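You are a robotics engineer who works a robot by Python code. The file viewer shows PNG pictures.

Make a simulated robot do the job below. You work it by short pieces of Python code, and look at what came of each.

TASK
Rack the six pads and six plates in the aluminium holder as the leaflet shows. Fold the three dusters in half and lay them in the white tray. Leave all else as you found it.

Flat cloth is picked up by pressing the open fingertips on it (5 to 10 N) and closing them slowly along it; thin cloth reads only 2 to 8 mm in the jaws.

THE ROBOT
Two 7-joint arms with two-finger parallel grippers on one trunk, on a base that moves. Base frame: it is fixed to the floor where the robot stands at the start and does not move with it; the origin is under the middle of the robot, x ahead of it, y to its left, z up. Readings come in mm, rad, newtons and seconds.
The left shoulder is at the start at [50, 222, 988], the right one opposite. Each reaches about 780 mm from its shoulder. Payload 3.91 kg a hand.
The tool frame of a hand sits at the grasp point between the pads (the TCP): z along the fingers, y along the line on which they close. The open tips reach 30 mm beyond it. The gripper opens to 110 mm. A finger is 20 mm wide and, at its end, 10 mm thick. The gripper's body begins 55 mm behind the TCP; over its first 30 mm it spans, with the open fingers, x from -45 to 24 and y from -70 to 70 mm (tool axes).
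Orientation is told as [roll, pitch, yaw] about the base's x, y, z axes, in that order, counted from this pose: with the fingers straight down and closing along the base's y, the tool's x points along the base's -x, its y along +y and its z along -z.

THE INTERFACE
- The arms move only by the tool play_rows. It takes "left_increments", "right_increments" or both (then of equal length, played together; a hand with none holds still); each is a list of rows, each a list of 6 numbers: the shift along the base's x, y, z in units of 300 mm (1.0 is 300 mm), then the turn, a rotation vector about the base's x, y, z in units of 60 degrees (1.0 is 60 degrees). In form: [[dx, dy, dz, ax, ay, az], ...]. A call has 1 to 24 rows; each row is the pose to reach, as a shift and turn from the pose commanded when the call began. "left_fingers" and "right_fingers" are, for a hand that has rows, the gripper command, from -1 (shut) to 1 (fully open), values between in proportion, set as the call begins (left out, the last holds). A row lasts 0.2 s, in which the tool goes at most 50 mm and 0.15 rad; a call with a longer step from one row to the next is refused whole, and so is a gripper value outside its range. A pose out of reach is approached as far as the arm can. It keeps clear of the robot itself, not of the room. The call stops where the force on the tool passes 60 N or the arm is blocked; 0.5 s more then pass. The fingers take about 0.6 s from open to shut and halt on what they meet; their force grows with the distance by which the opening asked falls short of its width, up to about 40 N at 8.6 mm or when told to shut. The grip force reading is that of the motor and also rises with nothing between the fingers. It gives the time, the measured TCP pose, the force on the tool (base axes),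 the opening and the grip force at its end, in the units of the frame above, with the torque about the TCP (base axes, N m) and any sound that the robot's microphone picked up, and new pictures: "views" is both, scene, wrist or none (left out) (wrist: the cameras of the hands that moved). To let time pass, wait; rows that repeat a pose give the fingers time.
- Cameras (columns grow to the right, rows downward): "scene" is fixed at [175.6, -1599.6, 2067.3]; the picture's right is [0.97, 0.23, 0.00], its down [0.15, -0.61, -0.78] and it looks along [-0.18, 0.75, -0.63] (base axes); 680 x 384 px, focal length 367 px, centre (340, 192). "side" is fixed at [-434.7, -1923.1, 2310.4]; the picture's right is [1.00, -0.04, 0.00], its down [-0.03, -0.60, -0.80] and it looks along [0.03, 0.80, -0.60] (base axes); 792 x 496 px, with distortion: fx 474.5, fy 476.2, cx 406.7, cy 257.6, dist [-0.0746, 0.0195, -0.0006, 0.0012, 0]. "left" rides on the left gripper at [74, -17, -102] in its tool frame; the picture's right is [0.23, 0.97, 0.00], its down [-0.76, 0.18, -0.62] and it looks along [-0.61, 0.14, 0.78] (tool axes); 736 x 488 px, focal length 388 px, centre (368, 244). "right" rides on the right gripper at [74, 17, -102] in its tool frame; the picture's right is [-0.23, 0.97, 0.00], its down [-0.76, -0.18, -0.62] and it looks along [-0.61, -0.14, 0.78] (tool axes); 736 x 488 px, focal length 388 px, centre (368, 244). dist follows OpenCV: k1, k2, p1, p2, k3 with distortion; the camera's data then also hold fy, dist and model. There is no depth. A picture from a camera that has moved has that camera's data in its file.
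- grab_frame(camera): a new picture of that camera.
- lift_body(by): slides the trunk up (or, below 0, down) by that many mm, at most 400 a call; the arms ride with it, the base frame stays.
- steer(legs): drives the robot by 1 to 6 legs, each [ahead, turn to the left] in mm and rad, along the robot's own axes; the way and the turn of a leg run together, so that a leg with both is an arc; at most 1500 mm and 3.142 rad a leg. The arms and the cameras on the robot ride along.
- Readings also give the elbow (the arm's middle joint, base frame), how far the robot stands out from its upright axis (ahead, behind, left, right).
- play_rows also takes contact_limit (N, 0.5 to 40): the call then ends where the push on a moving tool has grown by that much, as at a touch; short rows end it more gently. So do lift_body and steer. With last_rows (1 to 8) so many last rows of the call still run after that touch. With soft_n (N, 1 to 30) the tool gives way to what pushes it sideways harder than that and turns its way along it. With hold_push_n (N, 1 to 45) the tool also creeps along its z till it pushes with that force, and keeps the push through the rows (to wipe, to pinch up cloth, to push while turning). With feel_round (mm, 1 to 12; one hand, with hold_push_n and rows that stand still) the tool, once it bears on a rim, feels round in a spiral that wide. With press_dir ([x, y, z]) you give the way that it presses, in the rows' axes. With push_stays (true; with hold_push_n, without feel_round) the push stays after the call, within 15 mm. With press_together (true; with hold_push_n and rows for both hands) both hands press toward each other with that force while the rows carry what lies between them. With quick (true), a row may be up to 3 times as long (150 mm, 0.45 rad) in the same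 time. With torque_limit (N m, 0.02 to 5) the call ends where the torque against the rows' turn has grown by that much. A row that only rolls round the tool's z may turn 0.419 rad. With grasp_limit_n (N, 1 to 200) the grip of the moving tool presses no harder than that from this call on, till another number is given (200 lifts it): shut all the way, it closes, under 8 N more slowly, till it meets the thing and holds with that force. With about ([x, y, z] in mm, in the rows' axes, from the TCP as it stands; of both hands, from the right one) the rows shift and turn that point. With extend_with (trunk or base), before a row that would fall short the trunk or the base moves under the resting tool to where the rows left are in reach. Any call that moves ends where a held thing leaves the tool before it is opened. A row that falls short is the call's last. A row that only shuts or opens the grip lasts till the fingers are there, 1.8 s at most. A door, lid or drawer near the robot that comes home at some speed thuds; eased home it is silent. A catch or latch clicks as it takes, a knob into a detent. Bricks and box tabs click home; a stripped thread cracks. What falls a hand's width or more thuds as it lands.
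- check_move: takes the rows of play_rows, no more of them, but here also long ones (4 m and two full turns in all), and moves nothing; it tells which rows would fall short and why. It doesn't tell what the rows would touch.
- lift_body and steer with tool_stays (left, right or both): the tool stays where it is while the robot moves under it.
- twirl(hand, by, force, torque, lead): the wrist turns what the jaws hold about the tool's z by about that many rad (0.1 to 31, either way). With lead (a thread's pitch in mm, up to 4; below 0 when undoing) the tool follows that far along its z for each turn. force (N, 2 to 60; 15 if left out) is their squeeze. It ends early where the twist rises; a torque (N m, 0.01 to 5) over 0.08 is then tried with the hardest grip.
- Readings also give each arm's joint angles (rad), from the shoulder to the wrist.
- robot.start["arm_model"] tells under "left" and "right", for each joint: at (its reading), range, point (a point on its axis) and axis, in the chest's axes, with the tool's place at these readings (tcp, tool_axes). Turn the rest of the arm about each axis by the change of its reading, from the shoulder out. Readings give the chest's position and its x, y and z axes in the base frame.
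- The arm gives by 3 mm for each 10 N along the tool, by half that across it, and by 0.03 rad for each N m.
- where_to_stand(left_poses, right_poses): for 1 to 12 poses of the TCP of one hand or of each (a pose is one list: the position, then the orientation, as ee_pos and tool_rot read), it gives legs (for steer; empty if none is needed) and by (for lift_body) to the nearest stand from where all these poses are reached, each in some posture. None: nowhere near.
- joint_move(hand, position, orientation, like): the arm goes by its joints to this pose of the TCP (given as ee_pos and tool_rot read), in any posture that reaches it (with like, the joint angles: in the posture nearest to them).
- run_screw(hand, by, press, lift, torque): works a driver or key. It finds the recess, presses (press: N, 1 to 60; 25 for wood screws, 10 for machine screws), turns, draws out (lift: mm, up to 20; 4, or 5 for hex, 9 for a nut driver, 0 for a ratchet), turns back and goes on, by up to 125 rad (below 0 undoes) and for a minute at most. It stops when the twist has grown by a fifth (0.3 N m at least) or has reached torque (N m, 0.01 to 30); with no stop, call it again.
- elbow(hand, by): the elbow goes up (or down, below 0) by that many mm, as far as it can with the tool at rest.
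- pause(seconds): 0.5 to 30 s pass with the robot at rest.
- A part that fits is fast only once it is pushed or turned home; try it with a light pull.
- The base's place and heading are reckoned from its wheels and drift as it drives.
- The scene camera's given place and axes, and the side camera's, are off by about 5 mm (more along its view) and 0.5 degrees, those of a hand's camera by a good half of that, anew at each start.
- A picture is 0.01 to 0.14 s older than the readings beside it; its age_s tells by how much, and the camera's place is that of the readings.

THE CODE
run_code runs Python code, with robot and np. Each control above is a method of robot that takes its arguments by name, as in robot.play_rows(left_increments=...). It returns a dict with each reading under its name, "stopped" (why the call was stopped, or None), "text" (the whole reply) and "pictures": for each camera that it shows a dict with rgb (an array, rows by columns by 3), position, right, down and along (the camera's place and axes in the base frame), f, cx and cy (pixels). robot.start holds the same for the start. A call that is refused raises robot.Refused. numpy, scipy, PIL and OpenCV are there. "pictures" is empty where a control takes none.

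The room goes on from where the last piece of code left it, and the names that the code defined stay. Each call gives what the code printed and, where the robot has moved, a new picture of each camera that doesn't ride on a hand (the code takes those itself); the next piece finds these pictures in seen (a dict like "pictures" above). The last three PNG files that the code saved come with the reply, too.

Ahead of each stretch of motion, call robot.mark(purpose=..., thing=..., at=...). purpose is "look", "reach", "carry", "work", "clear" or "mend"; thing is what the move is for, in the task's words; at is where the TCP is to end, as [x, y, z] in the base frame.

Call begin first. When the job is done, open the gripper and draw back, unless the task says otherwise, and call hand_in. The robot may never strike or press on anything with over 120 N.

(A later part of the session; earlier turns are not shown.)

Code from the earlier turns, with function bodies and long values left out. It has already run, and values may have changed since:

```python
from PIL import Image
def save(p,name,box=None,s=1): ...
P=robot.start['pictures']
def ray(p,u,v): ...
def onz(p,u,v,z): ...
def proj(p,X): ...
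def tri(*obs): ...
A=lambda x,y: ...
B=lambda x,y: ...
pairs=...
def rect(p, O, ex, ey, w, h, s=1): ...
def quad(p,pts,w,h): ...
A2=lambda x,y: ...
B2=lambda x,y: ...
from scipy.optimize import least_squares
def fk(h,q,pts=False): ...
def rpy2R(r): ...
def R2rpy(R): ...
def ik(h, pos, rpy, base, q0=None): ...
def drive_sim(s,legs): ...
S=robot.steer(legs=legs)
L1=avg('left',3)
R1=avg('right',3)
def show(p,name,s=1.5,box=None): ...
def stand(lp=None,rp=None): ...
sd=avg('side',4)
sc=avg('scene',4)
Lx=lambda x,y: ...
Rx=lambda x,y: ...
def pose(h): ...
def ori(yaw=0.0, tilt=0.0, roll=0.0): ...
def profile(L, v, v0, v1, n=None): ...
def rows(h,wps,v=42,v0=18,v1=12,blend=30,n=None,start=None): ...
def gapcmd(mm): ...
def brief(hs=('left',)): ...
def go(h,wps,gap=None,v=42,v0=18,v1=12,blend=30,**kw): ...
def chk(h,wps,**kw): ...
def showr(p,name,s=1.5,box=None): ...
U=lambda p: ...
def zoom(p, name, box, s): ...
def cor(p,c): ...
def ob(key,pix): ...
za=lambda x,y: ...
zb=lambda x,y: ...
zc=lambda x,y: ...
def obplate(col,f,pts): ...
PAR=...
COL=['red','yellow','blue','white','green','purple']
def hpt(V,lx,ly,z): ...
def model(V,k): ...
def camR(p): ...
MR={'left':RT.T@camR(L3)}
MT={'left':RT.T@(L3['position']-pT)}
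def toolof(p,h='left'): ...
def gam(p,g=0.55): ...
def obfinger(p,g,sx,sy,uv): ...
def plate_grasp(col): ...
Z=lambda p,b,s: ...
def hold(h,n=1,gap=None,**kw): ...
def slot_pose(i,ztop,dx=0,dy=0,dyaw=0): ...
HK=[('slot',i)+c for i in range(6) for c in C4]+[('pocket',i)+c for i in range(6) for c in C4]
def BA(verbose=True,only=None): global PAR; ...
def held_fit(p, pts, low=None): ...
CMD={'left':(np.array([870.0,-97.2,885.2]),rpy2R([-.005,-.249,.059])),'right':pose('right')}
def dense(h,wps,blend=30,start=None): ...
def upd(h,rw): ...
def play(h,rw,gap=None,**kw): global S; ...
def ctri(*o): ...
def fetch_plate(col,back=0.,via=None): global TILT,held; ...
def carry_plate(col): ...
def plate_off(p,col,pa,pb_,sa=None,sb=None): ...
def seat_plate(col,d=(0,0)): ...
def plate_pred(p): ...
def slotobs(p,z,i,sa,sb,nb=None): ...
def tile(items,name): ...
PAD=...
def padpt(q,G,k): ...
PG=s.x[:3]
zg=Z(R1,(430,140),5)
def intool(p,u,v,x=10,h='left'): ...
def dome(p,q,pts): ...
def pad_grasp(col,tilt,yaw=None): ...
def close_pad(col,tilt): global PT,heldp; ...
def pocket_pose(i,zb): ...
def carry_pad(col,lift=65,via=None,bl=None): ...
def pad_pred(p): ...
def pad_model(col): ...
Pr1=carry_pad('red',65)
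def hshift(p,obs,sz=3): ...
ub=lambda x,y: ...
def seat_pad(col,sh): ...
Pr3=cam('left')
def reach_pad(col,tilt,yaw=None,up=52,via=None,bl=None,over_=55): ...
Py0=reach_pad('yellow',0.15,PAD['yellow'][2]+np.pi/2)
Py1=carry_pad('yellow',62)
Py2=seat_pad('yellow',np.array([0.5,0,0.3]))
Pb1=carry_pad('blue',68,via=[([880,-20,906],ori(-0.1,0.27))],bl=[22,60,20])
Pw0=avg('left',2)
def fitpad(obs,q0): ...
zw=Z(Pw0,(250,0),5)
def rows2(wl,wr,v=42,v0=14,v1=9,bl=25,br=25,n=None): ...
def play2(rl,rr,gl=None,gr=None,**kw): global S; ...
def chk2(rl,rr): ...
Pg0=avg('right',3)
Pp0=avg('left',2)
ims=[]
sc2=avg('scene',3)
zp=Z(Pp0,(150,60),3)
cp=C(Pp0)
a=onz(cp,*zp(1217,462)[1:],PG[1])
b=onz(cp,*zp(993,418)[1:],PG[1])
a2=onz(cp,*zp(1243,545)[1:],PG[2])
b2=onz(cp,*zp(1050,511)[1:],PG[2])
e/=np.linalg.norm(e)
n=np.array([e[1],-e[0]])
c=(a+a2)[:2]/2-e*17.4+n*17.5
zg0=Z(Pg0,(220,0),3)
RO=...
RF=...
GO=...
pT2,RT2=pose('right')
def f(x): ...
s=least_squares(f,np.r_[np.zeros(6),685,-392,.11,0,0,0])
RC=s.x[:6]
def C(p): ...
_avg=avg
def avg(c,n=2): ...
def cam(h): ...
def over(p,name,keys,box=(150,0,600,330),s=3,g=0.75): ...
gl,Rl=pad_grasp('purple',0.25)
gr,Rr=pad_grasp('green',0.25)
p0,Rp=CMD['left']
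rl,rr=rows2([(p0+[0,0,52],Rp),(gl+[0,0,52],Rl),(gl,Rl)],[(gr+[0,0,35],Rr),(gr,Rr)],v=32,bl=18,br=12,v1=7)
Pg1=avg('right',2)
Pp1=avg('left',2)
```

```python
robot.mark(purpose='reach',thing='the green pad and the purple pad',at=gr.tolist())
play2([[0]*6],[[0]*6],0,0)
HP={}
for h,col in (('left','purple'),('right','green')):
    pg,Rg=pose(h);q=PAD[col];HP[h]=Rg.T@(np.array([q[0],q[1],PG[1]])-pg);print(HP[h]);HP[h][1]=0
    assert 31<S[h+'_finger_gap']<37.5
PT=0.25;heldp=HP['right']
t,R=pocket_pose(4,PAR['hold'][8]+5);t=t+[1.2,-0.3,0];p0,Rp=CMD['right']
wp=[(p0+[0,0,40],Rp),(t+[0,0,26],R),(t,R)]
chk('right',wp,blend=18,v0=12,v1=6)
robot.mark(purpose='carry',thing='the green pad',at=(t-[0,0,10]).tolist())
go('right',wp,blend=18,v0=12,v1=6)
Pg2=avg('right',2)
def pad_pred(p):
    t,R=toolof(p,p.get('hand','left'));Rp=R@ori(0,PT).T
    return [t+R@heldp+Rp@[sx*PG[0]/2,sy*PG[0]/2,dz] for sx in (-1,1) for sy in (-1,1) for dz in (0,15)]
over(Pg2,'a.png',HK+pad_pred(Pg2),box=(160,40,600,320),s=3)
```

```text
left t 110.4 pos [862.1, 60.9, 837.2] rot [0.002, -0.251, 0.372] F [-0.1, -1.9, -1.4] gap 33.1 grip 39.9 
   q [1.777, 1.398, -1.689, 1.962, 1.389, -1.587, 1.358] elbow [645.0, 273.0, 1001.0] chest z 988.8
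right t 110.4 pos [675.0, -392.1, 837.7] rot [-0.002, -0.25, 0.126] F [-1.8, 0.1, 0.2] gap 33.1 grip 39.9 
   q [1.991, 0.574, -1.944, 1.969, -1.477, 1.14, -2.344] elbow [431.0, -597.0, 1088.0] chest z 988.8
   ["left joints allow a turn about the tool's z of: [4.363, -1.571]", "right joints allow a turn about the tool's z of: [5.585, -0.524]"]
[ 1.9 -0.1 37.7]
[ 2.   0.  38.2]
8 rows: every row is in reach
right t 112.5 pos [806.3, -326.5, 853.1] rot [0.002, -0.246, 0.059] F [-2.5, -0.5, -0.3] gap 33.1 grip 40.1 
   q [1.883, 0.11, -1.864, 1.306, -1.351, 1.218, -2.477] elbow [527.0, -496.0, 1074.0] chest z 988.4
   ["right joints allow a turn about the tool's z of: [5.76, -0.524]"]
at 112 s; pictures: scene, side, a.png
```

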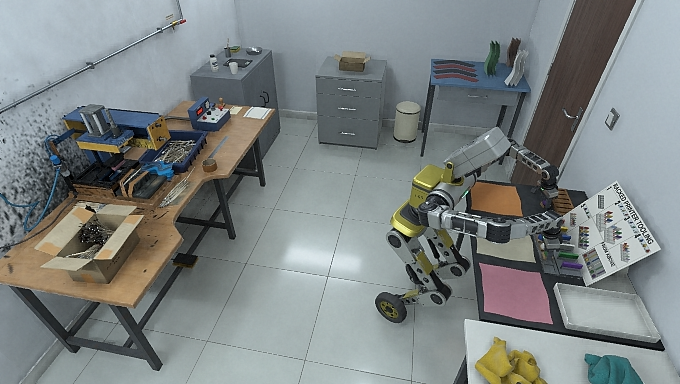

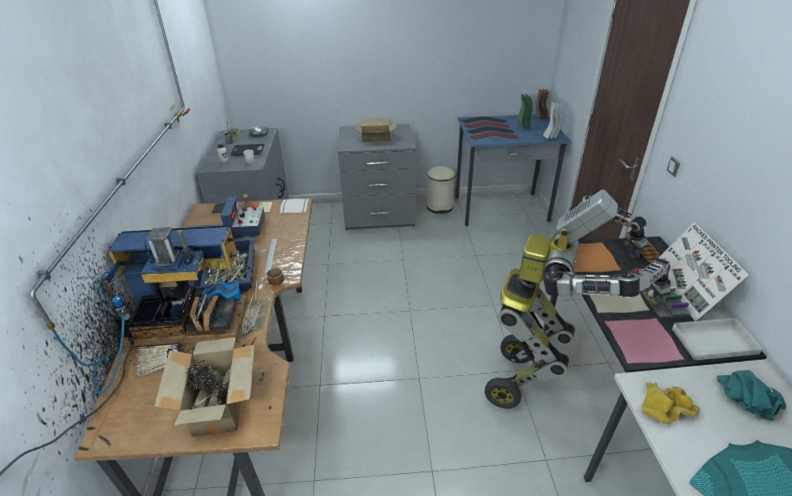

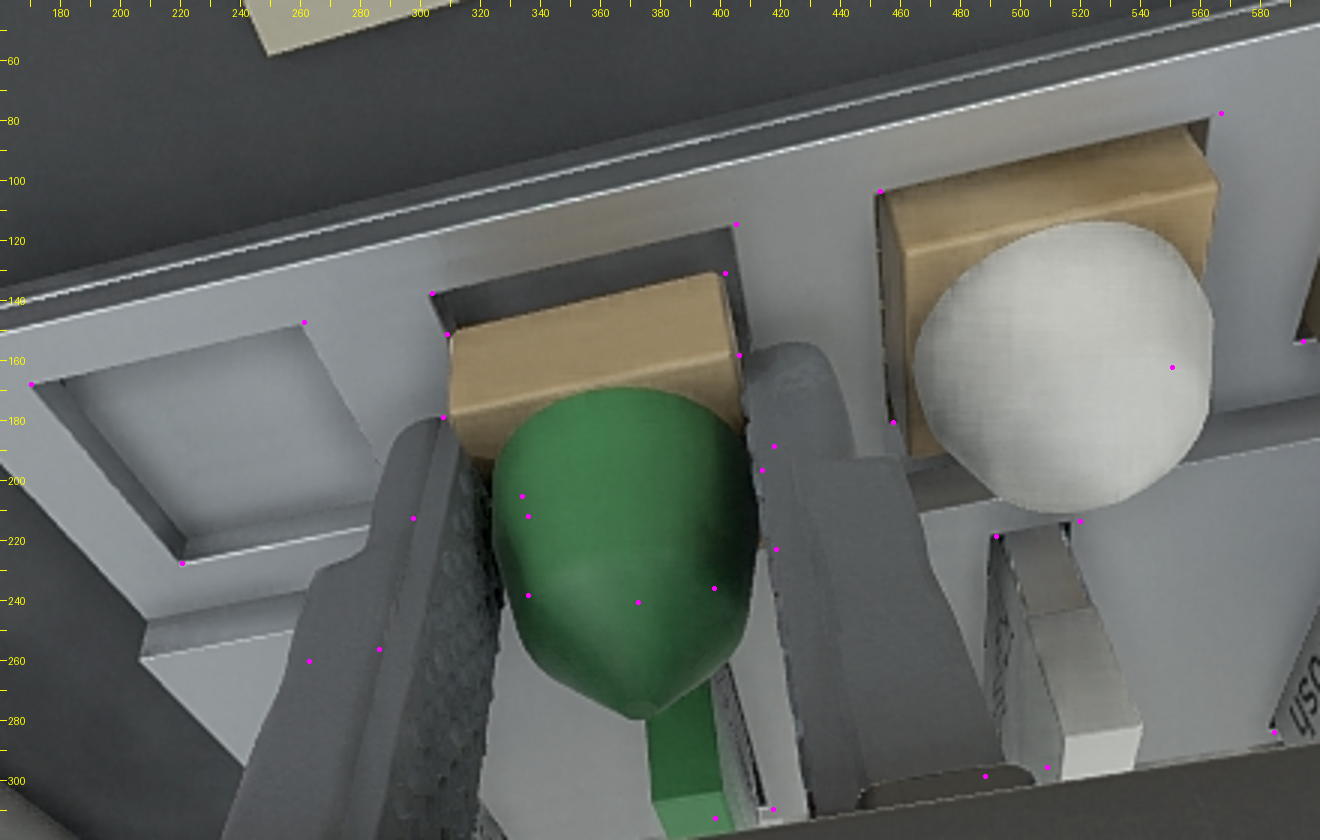

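```python
def seat_pad(col,sh,h='left'):
    i=COL.index(col);pm,Rm=pose(h);pb=pm+Rm@heldp;pk=model(PAR,('pocket',i,0,0))+sh
    d=pk-pb;print('to pocket',d);assert np.abs(d[:2]).max()<3
    p0,R=CMD[h]
    go(h,[(p0+[d[0],d[1],min(d[2]+2.5,-1)],R),(p0+[d[0],d[1],d[2]-5.5],R)],v=4,v0=4,v1=3,blend=1.5,contact_limit=7)
    pm,Rm=pose(h);dep=pk[2]-(pm+Rm@heldp)[2];print('depth in pocket',dep);assert dep>3
    robot.mark(purpose='clear',thing='the %s pad'%col,at=(CMD[h][0]+[0,0,55]).tolist())
    hold(h,1,gap=39.5)
    return cam(h)
Pg3=seat_pad('green',np.array([0.7,-0.4,-0.5]),'right')
over(Pg3,'a.png',HK,box=(160,40,600,320),s=2)
ZC=802
def topview(p,z=ZC,s=1.,x1=1200,y1=300,w=1100,h=750):
    return rect(C(p) if p['f']>380 and p['f']<390 else p,[x1,y1,z],[0,-1,0],[-1,0,0],w,h,s)
L1['hand']='left'
print('pink',[onz(C(R1),*Rx(*a)[1:],ZC) for a in ((503,76),(738,367),(242,329))])
print('cream',onz(C(L1),*Lx(574,184)[1:],ZC),onz(C(Pg0),*zg0(633,615)[1:],ZC),'pink',onz(C(Pg0),*zg0(392,668)[1:],ZC))
print('orange',onz(C(L1),*Lx(692,143)[1:],ZC),onz(C(Pw0),*zw(954,125)[1:],ZC))
# register the two fixed cameras to the arms' frame with these corners
SC0,SD0=P['scene'],P['side']
known={'pink near L':onz(C(R1),*Rx(503,76)[1:],ZC),'pink far L':onz(C(Pg0),*zg0(392,668)[1:],ZC),'pink near R':onz(C(R1),*Rx(242,329)[1:],ZC),'cream far L':onz(C(L1),*Lx(574,184)[1:],ZC),'cream far R':onz(C(Pg0),*zg0(633,615)[1:],ZC),'orange far R':onz(C(L1),*Lx(692,143)[1:],ZC),'orange far L':onz(C(Pw0),*zw(954,125)[1:],ZC),'leaf BL':None,'red':None,
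 'blue plate near':np.array([914.5,205,854]),'yellow plate near':np.array([925,16,854]),'holder near R':None}
def regis(p,F,idx,known):
    ks=[k for k in known if known[k] is not None]
    f=lambda c:np.r_[np.concatenate([proj(cor(p,c),known[k])[0]-F(*pairs[k][idx])[1:] for k in ks]),c/[30,30,30,25,25,25]*0.5]
    s=least_squares(f,np.zeros(6),loss='soft_l1');print(s.x,s.fun[:-6]);return s.x
SCC=regis(SC0,A,0,known);SDC=regis(SD0,B,1,known)
for k in pairs:
    if any(w in k for w in ('pink','cream','orange','table')): print(k,onz(cor(SC0,SCC),*A(*pairs[k][0])[1:],ZC),onz(cor(SD0,SDC),*B(*pairs[k][1])[1:],ZC))
    if 'tray' in k or 'leaf' in k: print(k,tri((cor(SC0,SCC),)+A(*pairs[k][0])[1:],(cor(SD0,SDC),)+B(*pairs[k][1])[1:]))
```

```text
to pocket [-0.6  0.1 -5.3]
right t 113.4 pos [805.3, -326.5, 842.8] rot [0.0, -0.246, 0.059] F [-1.1, -0.2, 1.0] gap 33.1 grip 39.6 
   q [1.869, 0.113, -1.874, 1.316, -1.367, 1.201, -2.464] elbow [528.0, -497.0, 1070.0] chest z 988.4
   ["right joints allow a turn about the tool's z of: [5.76, -0.524]"]
depth in pocket 4.994072737007059
right t 114.0 pos [805.2, -326.4, 842.6] rot [0.0, -0.248, 0.059] F [-1.0, -0.1, 0.0] gap 39.1 grip 0.0 
   q [1.869, 0.113, -1.874, 1.319, -1.368, 1.199, -2.463] elbow [528.0, -497.0, 1070.0] chest z 988.3
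   ["right joints allow a turn about the tool's z of: [5.76, -0.524]"]
pink [array([ 521.1, -418.9,  802. ]), array([ 774.2, -411.6,  802. ]), array([ 530.9, -668.6,  802. ])]
cream [ 755.6 -106.9  802. ] [ 765.7 -356.8  802. ] pink [ 773.7 -412.   802. ]
orange [748.  -51.8 802. ] [737.4 198.1 802. ]
[  6.6  -0.1 -14.5   2.2 -11.5  -6.8] [ 0.1 -0.2 -0.3  0.1  0.4  0.2 -0.4 -0.3 -0.3 -0.2 -0.4  0.1 -0.2  0.3  0.2 -0.   1.4  0.1]
[  7.  -10.3 -16.3   0.6 -10.6   0.6] [-0.4 -0.1 -0.6 -0.3  0.8  0.3 -0.4 -0.2 -0.  -0.2  0.1  0.  -0.4 -0.1  0.4  0.1  0.6  0.5]
pink near R [ 529.3 -667.8  802. ] [ 528.3 -666.6  802. ]
pink far R [ 781.8 -663.1  802. ] [ 781.2 -662.6  802. ]
pink near L [ 520.6 -420.3  802. ] [ 522.5 -419.5  802. ]
pink far L [ 775.  -411.4  802. ] [ 775.4 -414.4  802. ]
cream near L [ 503.4 -115.6  802. ] [ 503.5 -114.4  802. ]
cream far L [ 757.2 -108.9  802. ] [ 756.7 -108.8  802. ]
cream near R [ 513.2 -361.7  802. ] [ 514.  -361.5  802. ]
cream far R [ 766.8 -357.4  802. ] [ 765.1 -358.3  802. ]
orange near R [498.5 -50.3 802. ] [496.1 -58.1 802. ]
orange far R [749.9 -50.7 802. ] [747.9 -51.4 802. ]
orange far L [738.8 201.  802. ] [739.4 196.9 802. ]
table near R [ 510.8 -710.6  802. ] [ 505.3 -709.1  802. ]
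table far R [1153.6 -670.   802. ] [1151.9 -671.4  802. ]
leaf TL (array([1080.6,   -7.1, 1060.4]), [1.1, 1.1])
leaf TR (array([1096.5, -441.3, 1069.8]), [0.6, 0.6])
leaf BR (array([ 948. , -445.3,  807.8]), [0.3, 0.3])
leaf BL (array([922.6, -30. , 811.4]), [0.1, 0.1])
tray near L (array([ 806. , -501. ,  855.4]), [0.9, 0.9])
tray near R (array([ 826.4, -665.8,  826.4]), [2.7, 2.7])
tray far L (array([1117.7, -466.8,  836. ]), [1.8, 1.8])
tray far R (array([1132.6, -649.6,  832.2]), [0.8, 0.8])
at 114 s; pictures: scene, side, a.png
```

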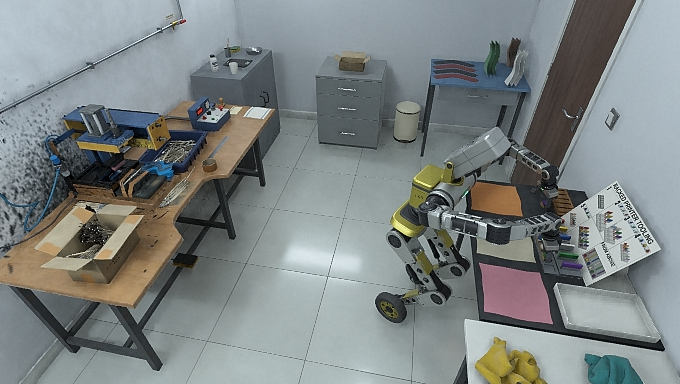

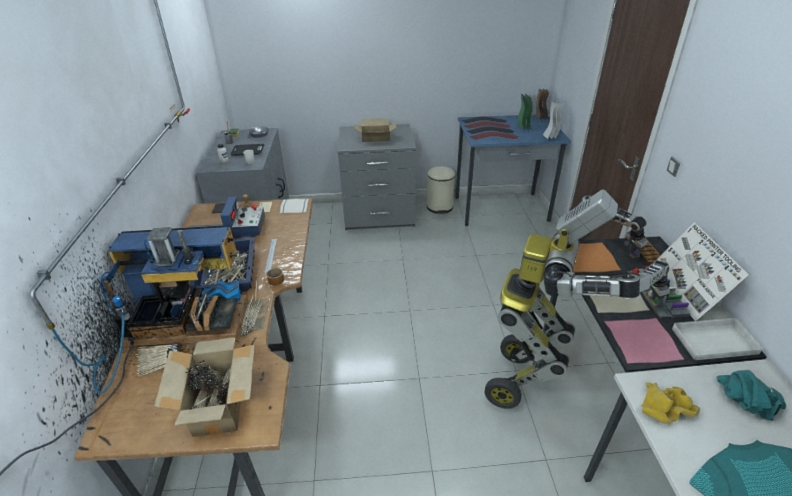

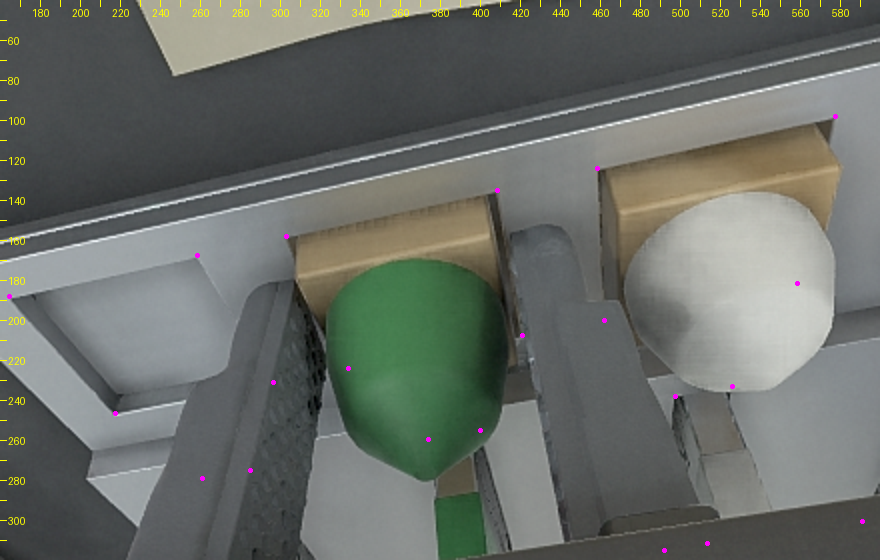

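```python
DU={'pink':np.array([[521,-419],[774,-412],[782,-663],[530,-668.]]),'cream':np.array([[503.5,-114],[756,-107],[766,-357],[513.5,-362.]]),'orange':np.array([[486,193],[737,198],[748,-52],[497,-55.]])}
def midline(col,half=103):
    D=DU[col];c=D.mean(0);e=(D[0]+D[1]-D[2]-D[3]);e/=np.linalg.norm(e);return c+e*half,c-e*half,np.arctan2(e[1],e[0])-np.pi/2
for col,base in (('pink',(322,-141.3,-0.434,988)),('cream',(322,-141.3,-0.434,988)),('orange',(322,-141.3,0.2,988)),('orange',(322,-141.3,0.35,988))):
    l,r,a=midline(col);print(col,base[2],l,r,round(a,3))
    for h,c,q in (('left',l,[1.76,0.4,-1.69,1.6,1.54,-1.55,0.5]),('right',r,[1.99,0.57,-1.94,1.97,-1.48,1.14,-0.9])):
        for dx,z in ((0,831),(-20,950),(120,842)):
            q,e=ik(h,[c[0]+dx,c[1],z],[0,0,a-np.pi/2],base,q0=q);print('   ',h,dx,z,np.round(q,2).tolist(),round(e,1))
PT=0.25;heldp=HP['left']
t,R=pocket_pose(5,PAR['hold'][8]+5);pl,Rl=CMD['left'];pr,Rr=CMD['right']
l,r,a=midline('pink')
wl=[(pl+[0,0,70],Rl),(np.r_[t[:2],pl[2]+70],R),(t,R)]
wr=[(pr+[0,0,60],Rr),(np.r_[r,905],ori(a-np.pi/2,0))]
rl,rr=rows2(wl,wr,v0=12,v1=6,bl=20,br=22)
chk2(rl,rr)
```

```text
pink -0.434 [ 648.3 -437.6] [ 655.2 -643.4] 0.034
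    left 0 831 [1.67, -0.2, -1.59, 1.15, 1.68, -1.58, 0.24] 0.0
    left -20 950 [1.88, -0.25, -1.43, 1.04, 1.81, -1.77, 0.24] 0.0
    left 120 842 [1.67, -0.25, -1.59, 0.63, 1.67, -1.62, -0.22] 0.0
    right 0 831 [1.92, 0.84, -2.01, 1.4, -1.32, 1.45, -1.55] 0.0
    right -20 950 [2.13, 0.85, -1.94, 1.35, -1.23, 1.71, -1.58] 0.0
    right 120 842 [1.74, 0.32, -1.93, 0.53, -1.23, 1.56, -1.86] 0.0
cream -0.434 [ 630.6 -132.1] [ 638.9 -337.9] 0.04
    left 0 831 [1.77, 0.82, -1.63, 2.42, 1.73, -1.53, 0.5] 0.0
    left -20 950 [2.03, 0.77, -1.4, 2.31, 2.16, -1.7, 0.51] 0.0
    left 120 842 [1.77, 0.9, -1.66, 2.04, 1.72, -1.58, 0.05] 0.0
    right 0 831 [2.0, 0.39, -1.92, 1.93, -1.25, 1.28, -0.62] 0.0
    right -20 950 [2.19, 0.44, -1.75, 1.88, -1.01, 1.51, -0.68] 0.0
    right 120 842 [1.89, 0.13, -1.89, 1.32, -1.19, 1.39, -0.94] 0.0
orange 0.2 [612.5 173.9] [621.5 -31.9] 0.044
    left 0 831 [1.76, 1.17, -1.66, 2.2, 1.68, -1.6, -0.69] 0.0
    left -20 950 [2.01, 1.14, -1.5, 2.13, 1.99, -1.86, -0.67] 0.0
    left 120 842 [1.74, 0.84, -1.66, 1.7, 1.69, -1.6, -0.87] 0.0
    right 0 831 [2.08, 0.06, -1.91, 1.87, -1.14, 1.16, 0.22] 0.0
    right -20 950 [2.25, 0.11, -1.69, 1.79, -0.91, 1.41, 0.16] 0.0
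    right 120 842 [1.97, 0.11, -1.94, 1.49, -1.13, 1.31, -0.17] 0.0
orange 0.35 [612.5 173.9] [621.5 -31.9] 0.044
    left 0 831 [1.73, 0.93, -1.64, 2.07, 1.68, -1.58, -0.74] 0.0
    left -20 950 [1.96, 0.93, -1.49, 2.01, 1.96, -1.82, -0.73] 0.0
    left 120 842 [1.72, 0.6, -1.65, 1.53, 1.69, -1.59, -0.95] 0.0
    right 0 831 [2.12, 0.2, -1.97, 2.0, -1.15, 1.13, 0.32] 0.0
    right -20 950 [2.3, 0.25, -1.75, 1.91, -0.89, 1.39, 0.26] 0.0
    right 120 842 [2.02, 0.3, -1.99, 1.66, -1.15, 1.28, -0.06] 0.0
18 rows: every row is in reach
at 114 s; pictures: scene, side
```

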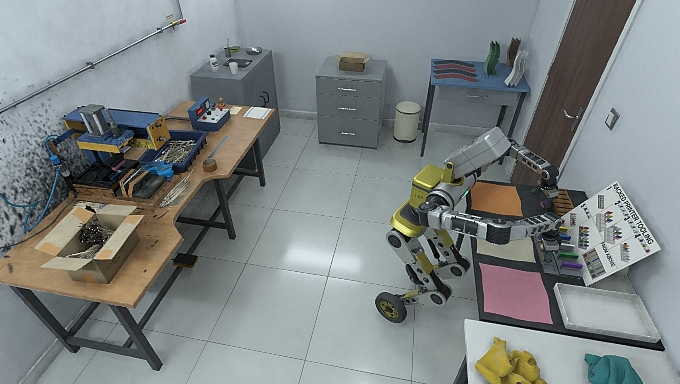

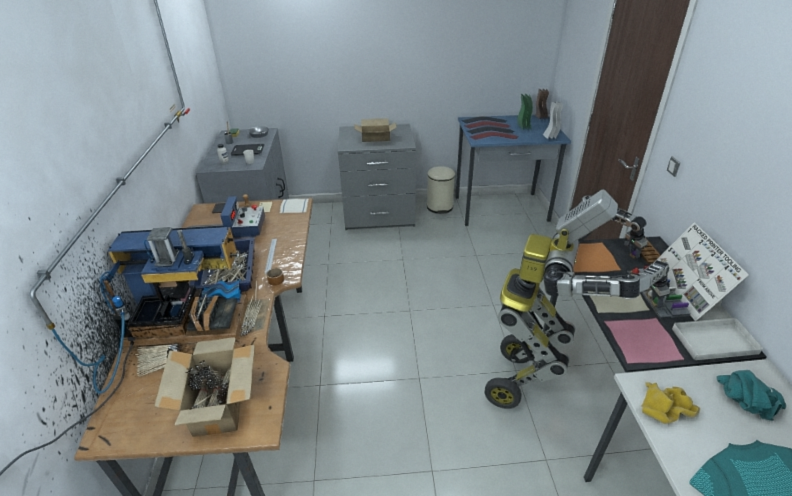

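```python
robot.mark(purpose='carry',thing='the purple pad',at=(t-[0,0,10]).tolist())
play2(rl,rr);assert not S['stopped']
Pp2=avg('left',2);Rk0=avg('right',2)
over(Pp2,'a.png',HK+pad_pred(Pp2),box=(200,40,600,300),s=3)
show(Rk0,'b.png',1.5)
```

```text
left t 118.1 pos [808.0, -382.0, 852.0] rot [-0.002, -0.248, 0.054] F [-1.1, -1.7, -1.9] gap 33.1 grip 39.4 
   q [1.747, 0.012, -1.688, 1.086, 1.534, -1.545, 1.555] elbow [720.0, -99.0, 1038.0] chest z 987.7
right t 118.1 pos [655.1, -643.2, 904.8] rot [0.002, 0.0, -1.539] F [-1.6, 1.1, -1.6] gap 39.1 grip 0.0 
   q [2.124, 0.789, -2.112, 1.339, -1.173, 1.539, -1.597] elbow [367.0, -626.0, 1096.0] chest z 987.7
   ["left joints allow a turn about the tool's z of: [4.538, -1.396]", "right joints allow a turn about the tool's z of: [4.712, -1.396]"]
at 118 s; pictures: scene, side, a.png, b.png
```

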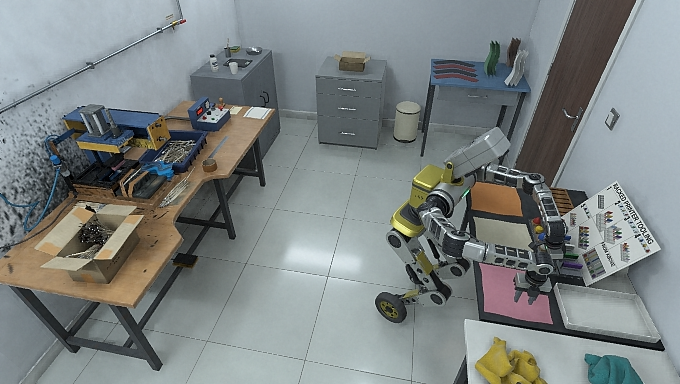

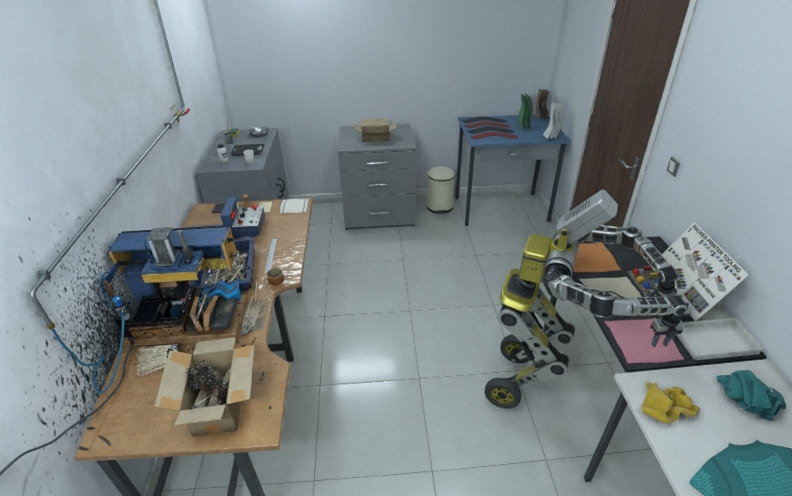

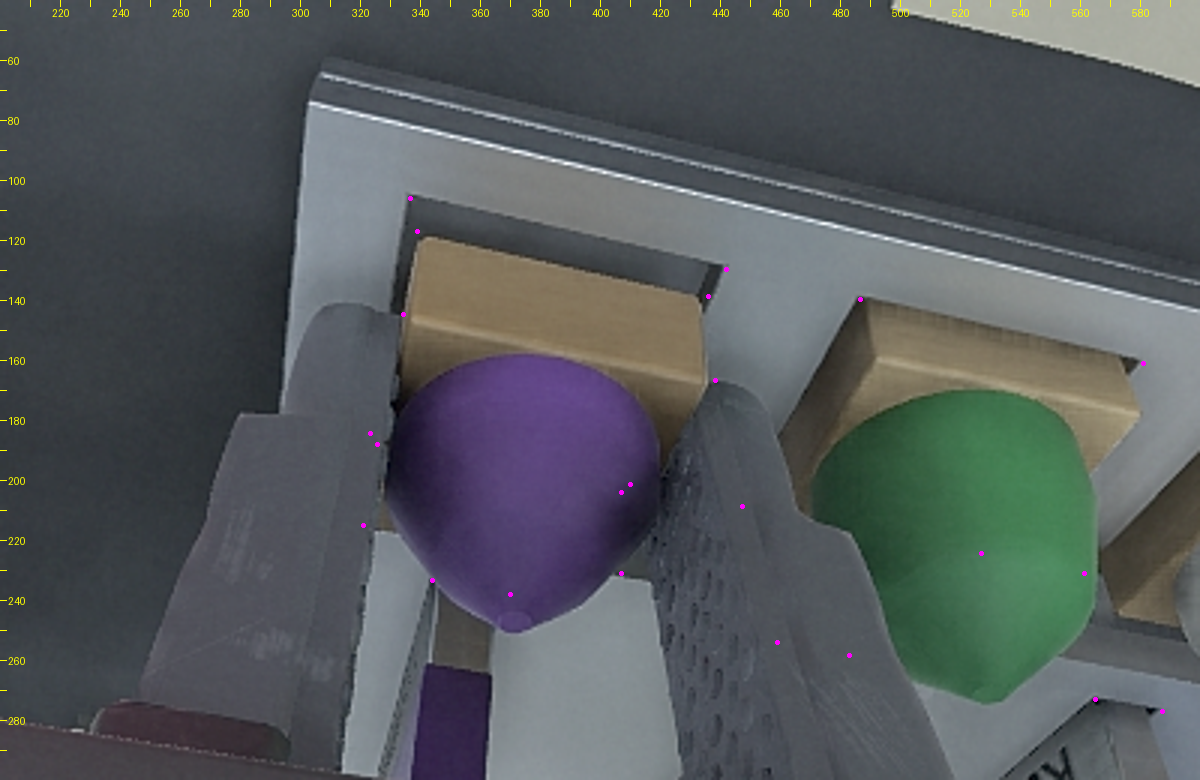

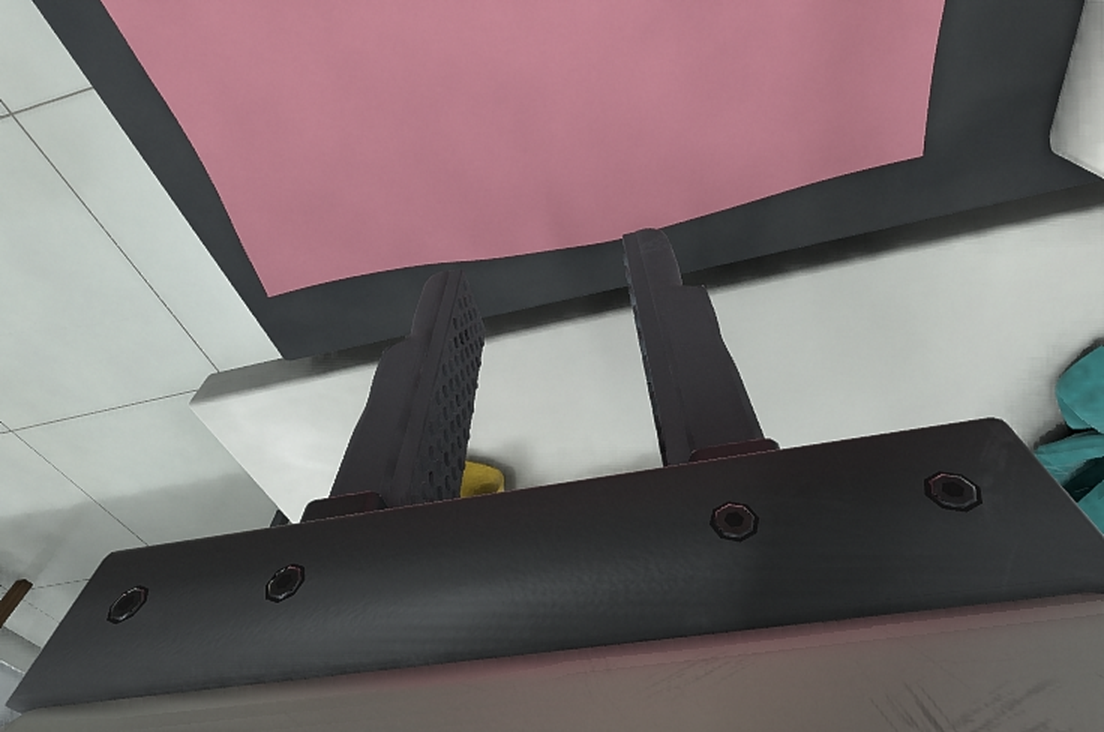

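```python
Pp3=seat_pad('purple',np.array([-0.3,0,0.3]))
over(Pp3,'a.png',HK,box=(200,40,736,330),s=2)
zk=lambda x,y:(Rk0,x/1.5,y/1.5)
print(onz(C(Rk0),*zk(268,297)[1:],ZC),onz(C(Rk0),*zk(923,156)[1:],ZC))
l,r,a=midline('pink');RP_=ori(a-np.pi/2,0)
pl,Rl=CMD['left']
wl=[(pl+[0,0,55],Rl),(np.r_[l,885],RP_),(np.r_[l,836],RP_)]
wr=[(np.r_[r,836],RP_)]
rl,rr=rows2(wl,wr,v0=12,v1=7,bl=20)
assert chk2(rl,rr)
robot.mark(purpose='reach',thing='the pink duster',at=[float(l[0]),float(l[1]),831])
play2(rl,rr,46,46)
a_,b_=avg('left',2),avg('right',2)
Image.fromarray(np.hstack([a_['rgb'][:340],b_['rgb'][:340]])).save('b.png')
```

```text
to pocket [-0.1  0.3 -3.9]
left t 119.0 pos [808.1, -381.5, 843.3] rot [-0.002, -0.248, 0.054] F [-0.6, -1.6, -1.7] gap 33.1 grip 39.3 
   q [1.731, 0.016, -1.695, 1.094, 1.522, -1.532, 1.562] elbow [721.0, -98.0, 1033.0] chest z 987.7
   ["left joints allow a turn about the tool's z of: [4.538, -1.396]"]
depth in pocket 4.7861829509728295
left t 119.6 pos [808.3, -381.4, 843.2] rot [-0.002, -0.248, 0.054] F [-0.6, -1.6, -1.4] gap 39.1 grip 0.1 
   q [1.731, 0.016, -1.695, 1.094, 1.522, -1.532, 1.562] elbow [721.0, -98.0, 1033.0] chest z 987.7
   ["left joints allow a turn about the tool's z of: [4.538, -1.396]"]
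[ 532.  -667.9  802. ] [ 784.7 -660.1  802. ]
18 rows: every row is in reach
left t 123.7 pos [648.1, -437.3, 835.3] rot [-0.002, -0.002, -1.541] F [-0.7, -1.5, -0.9] gap 46.2 grip 0.1 
   q [1.669, -0.197, -1.571, 1.147, 1.669, -1.592, 0.237] elbow [688.0, -151.0, 1017.0] chest z 988.8
right t 123.7 pos [655.0, -643.1, 836.4] rot [0.002, -0.002, -1.539] F [-2.1, -0.7, -0.3] gap 46.2 grip 0.1 
   q [2.021, 0.812, -2.161, 1.401, -1.225, 1.382, -1.569] elbow [370.0, -634.0, 1073.0] chest z 988.8
   ["left joints allow a turn about the tool's z of: [3.142, -2.793]", "right joints allow a turn about the tool's z of: [4.538, -1.396]"]
at 124 s; pictures: scene, side, a.png, b.png
```

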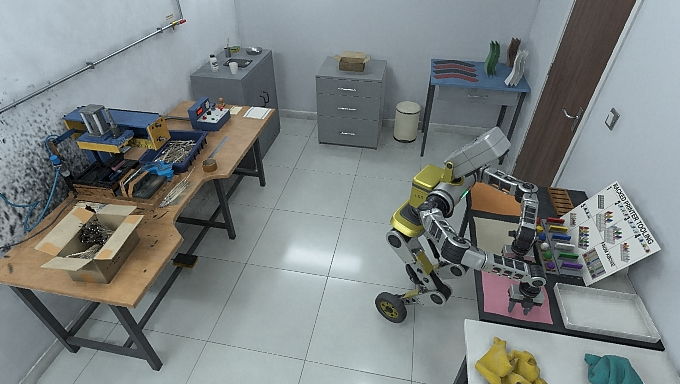

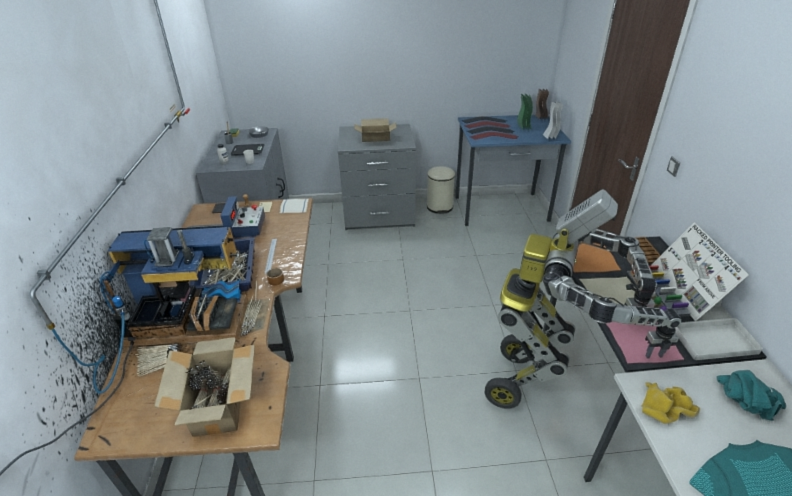

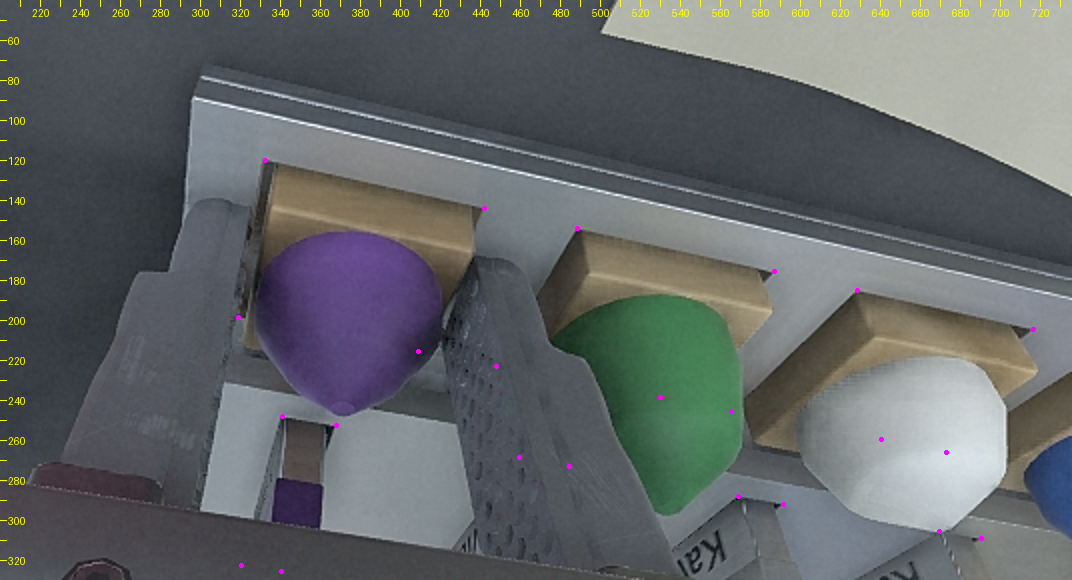

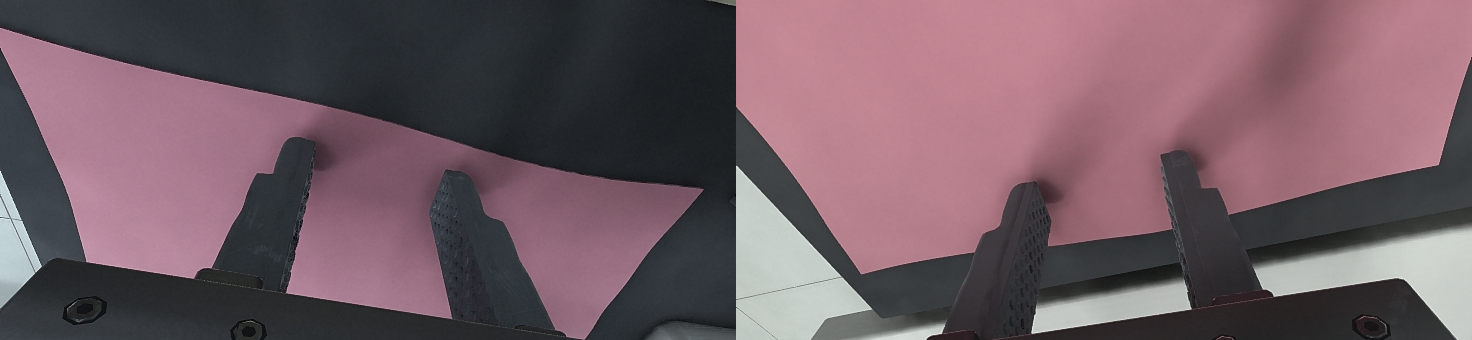

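```python
def both(name,s=1):
    a_,b_=avg('left',2),avg('right',2)
    im=Image.fromarray(np.hstack([a_['rgb'][:340],b_['rgb'][:340]]));im.save(name);return a_,b_
robot.mark(purpose='work',thing='the pink duster',at=[float(l[0]),float(l[1]),831])
still=lambda n:[[0.]*6]*n
play2(still(4),still(4),hold_push_n=7)
```

```text
left t 124.7 pos [648.0, -437.2, 831.4] rot [0.0, -0.003, -1.539] F [0.9, -1.0, 8.5] gap 46.2 grip 0.0 
   q [1.66, -0.197, -1.576, 1.148, 1.66, -1.583, 0.237] elbow [688.0, -151.0, 1015.0] chest z 989.1
right t 124.7 pos [655.2, -642.8, 831.2] rot [0.002, -0.005, -1.538] F [-2.3, -1.1, 9.3] gap 46.2 grip 0.0 
   q [2.007, 0.812, -2.161, 1.401, -1.234, 1.37, -1.566] elbow [371.0, -634.0, 1071.0] chest z 989.1
   ["left joints allow a turn about the tool's z of: [3.142, -2.793]", "right joints allow a turn about the tool's z of: [4.538, -1.396]"]
at 125 s; pictures: scene, side
```

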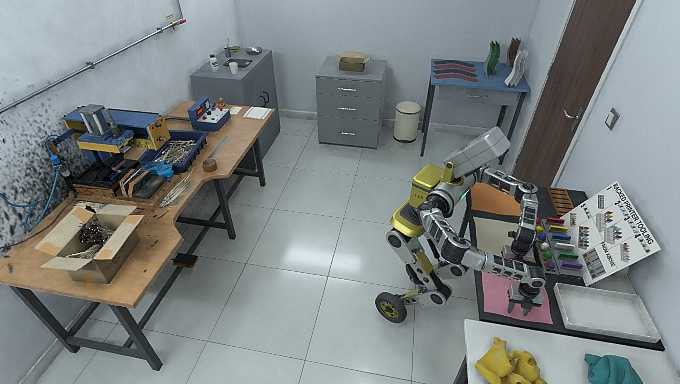

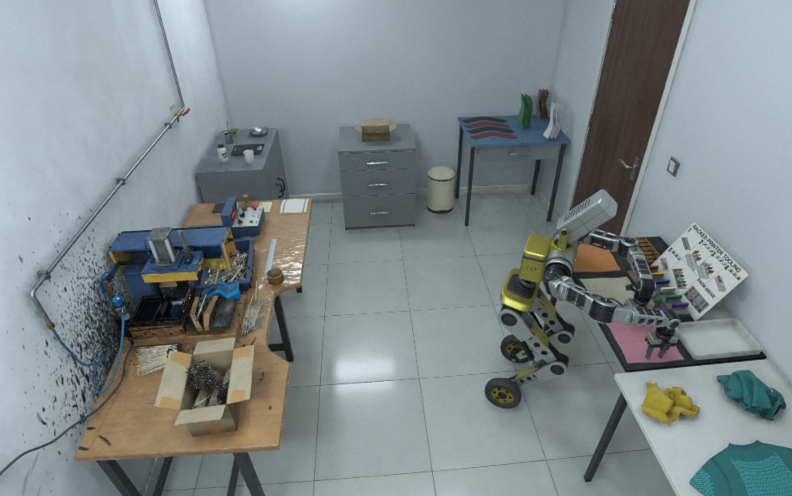

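```python
play2(still(6),still(6),0,0,hold_push_n=7,grasp_limit_n=25)
a_,b_=both('a.png')
```

```text
left t 128.1 pos [646.1, -437.3, 831.5] rot [-0.005, -0.007, -1.545] F [-1.4, -4.4, 5.2] gap 2.3 grip 25.1 
   q [1.656, -0.195, -1.571, 1.154, 1.658, -1.583, 0.237] elbow [689.0, -151.0, 1014.0] chest z 988.8
right t 128.1 pos [655.6, -642.5, 831.4] rot [0.007, -0.003, -1.532] F [-0.7, 0.7, 7.8] gap 2.5 grip 24.8 
   q [2.005, 0.813, -2.155, 1.403, -1.234, 1.37, -1.571] elbow [371.0, -634.0, 1070.0] chest z 988.8
   ["left joints allow a turn about the tool's z of: [3.142, -2.793]", "right joints allow a turn about the tool's z of: [4.538, -1.396]"]
at 128 s; pictures: scene, side, a.png
```

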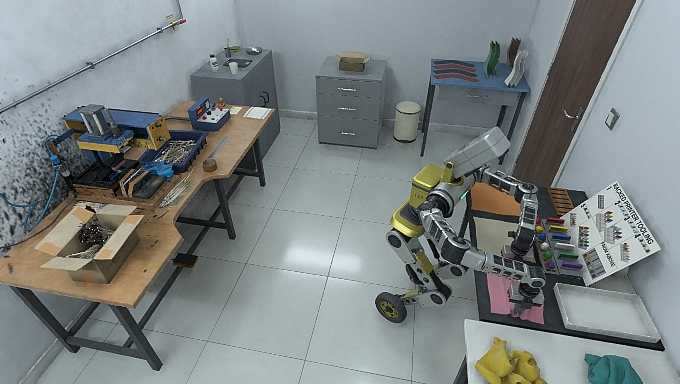

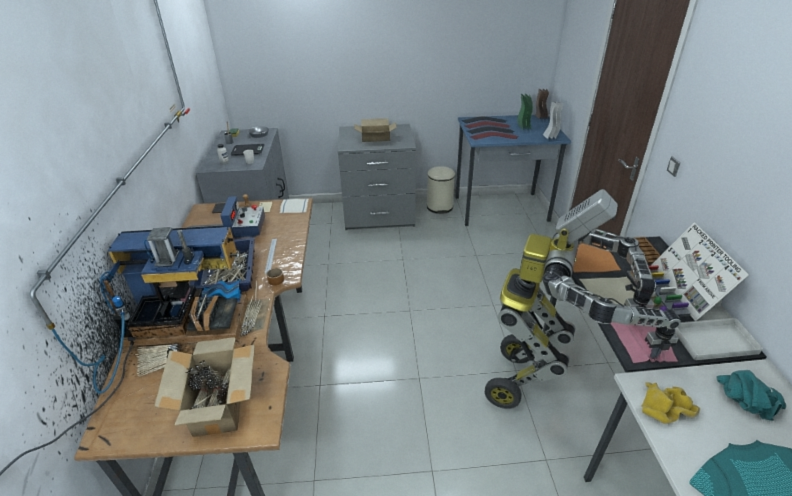

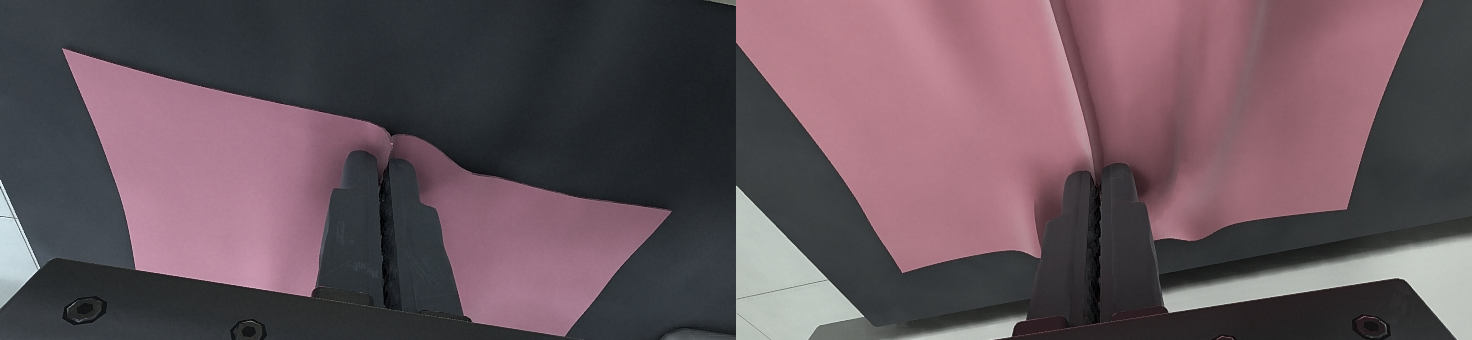

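```python
def resync(dz=0):
    for h in ('left','right'):
        p,R=pose(h);CMD[h]=(p+[0,0,dz],CMD[h][1])
resync(-1.8)
ex=np.array([np.cos(a),np.sin(a),0]);ez=np.array([0,0,1.])
PL,PR=np.r_[l,831.],np.r_[r,831.]
def par(offs,**kw): return rows2([(PL+dx*ex+dz*ez,RP_) for dx,dz in offs],[(PR+dx*ex+dz*ez,RP_) for dx,dz in offs],**kw)
rl,rr=par([(0,50),(-25,120)],v=22,v0=8,v1=8)
assert chk2(rl,rr)
robot.mark(purpose='work',thing='the pink duster',at=(PL+115*ex+12*ez).tolist())
play2(rl,rr)
a_,b_=both('a.png')
def fixed(name,box1=(450,200,640,350),box2=(570,260,760,400),s=4):
    global sc,sd
    sc,sd=avg('scene',3),avg('side',3);tile([(sc,box1,s),(sd,box2,s)],name)
fixed('b.png')
```

```text
8 rows: every row is in reach
left t 130.2 pos [625.4, -438.4, 948.7] rot [-0.003, -0.005, -1.543] F [-1.5, -2.2, -3.1] gap 2.3 grip 24.6 
   q [1.868, -0.255, -1.407, 1.049, 1.782, -1.78, 0.241] elbow [666.0, -159.1, 1073.0] chest z 987.7
right t 130.2 pos [630.0, -644.9, 948.0] rot [0.0, 0.0, -1.536] F [-0.1, 1.5, -1.4] gap 2.3 grip 24.4 
   q [2.232, 0.841, -2.105, 1.377, -1.154, 1.642, -1.602] elbow [343.0, -627.0, 1109.0] chest z 987.7
   ["left joints allow a turn about the tool's z of: [3.142, -2.793]", "right joints allow a turn about the tool's z of: [4.712, -1.396]"]
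at 131 s; pictures: scene, side, a.png, b.png
```

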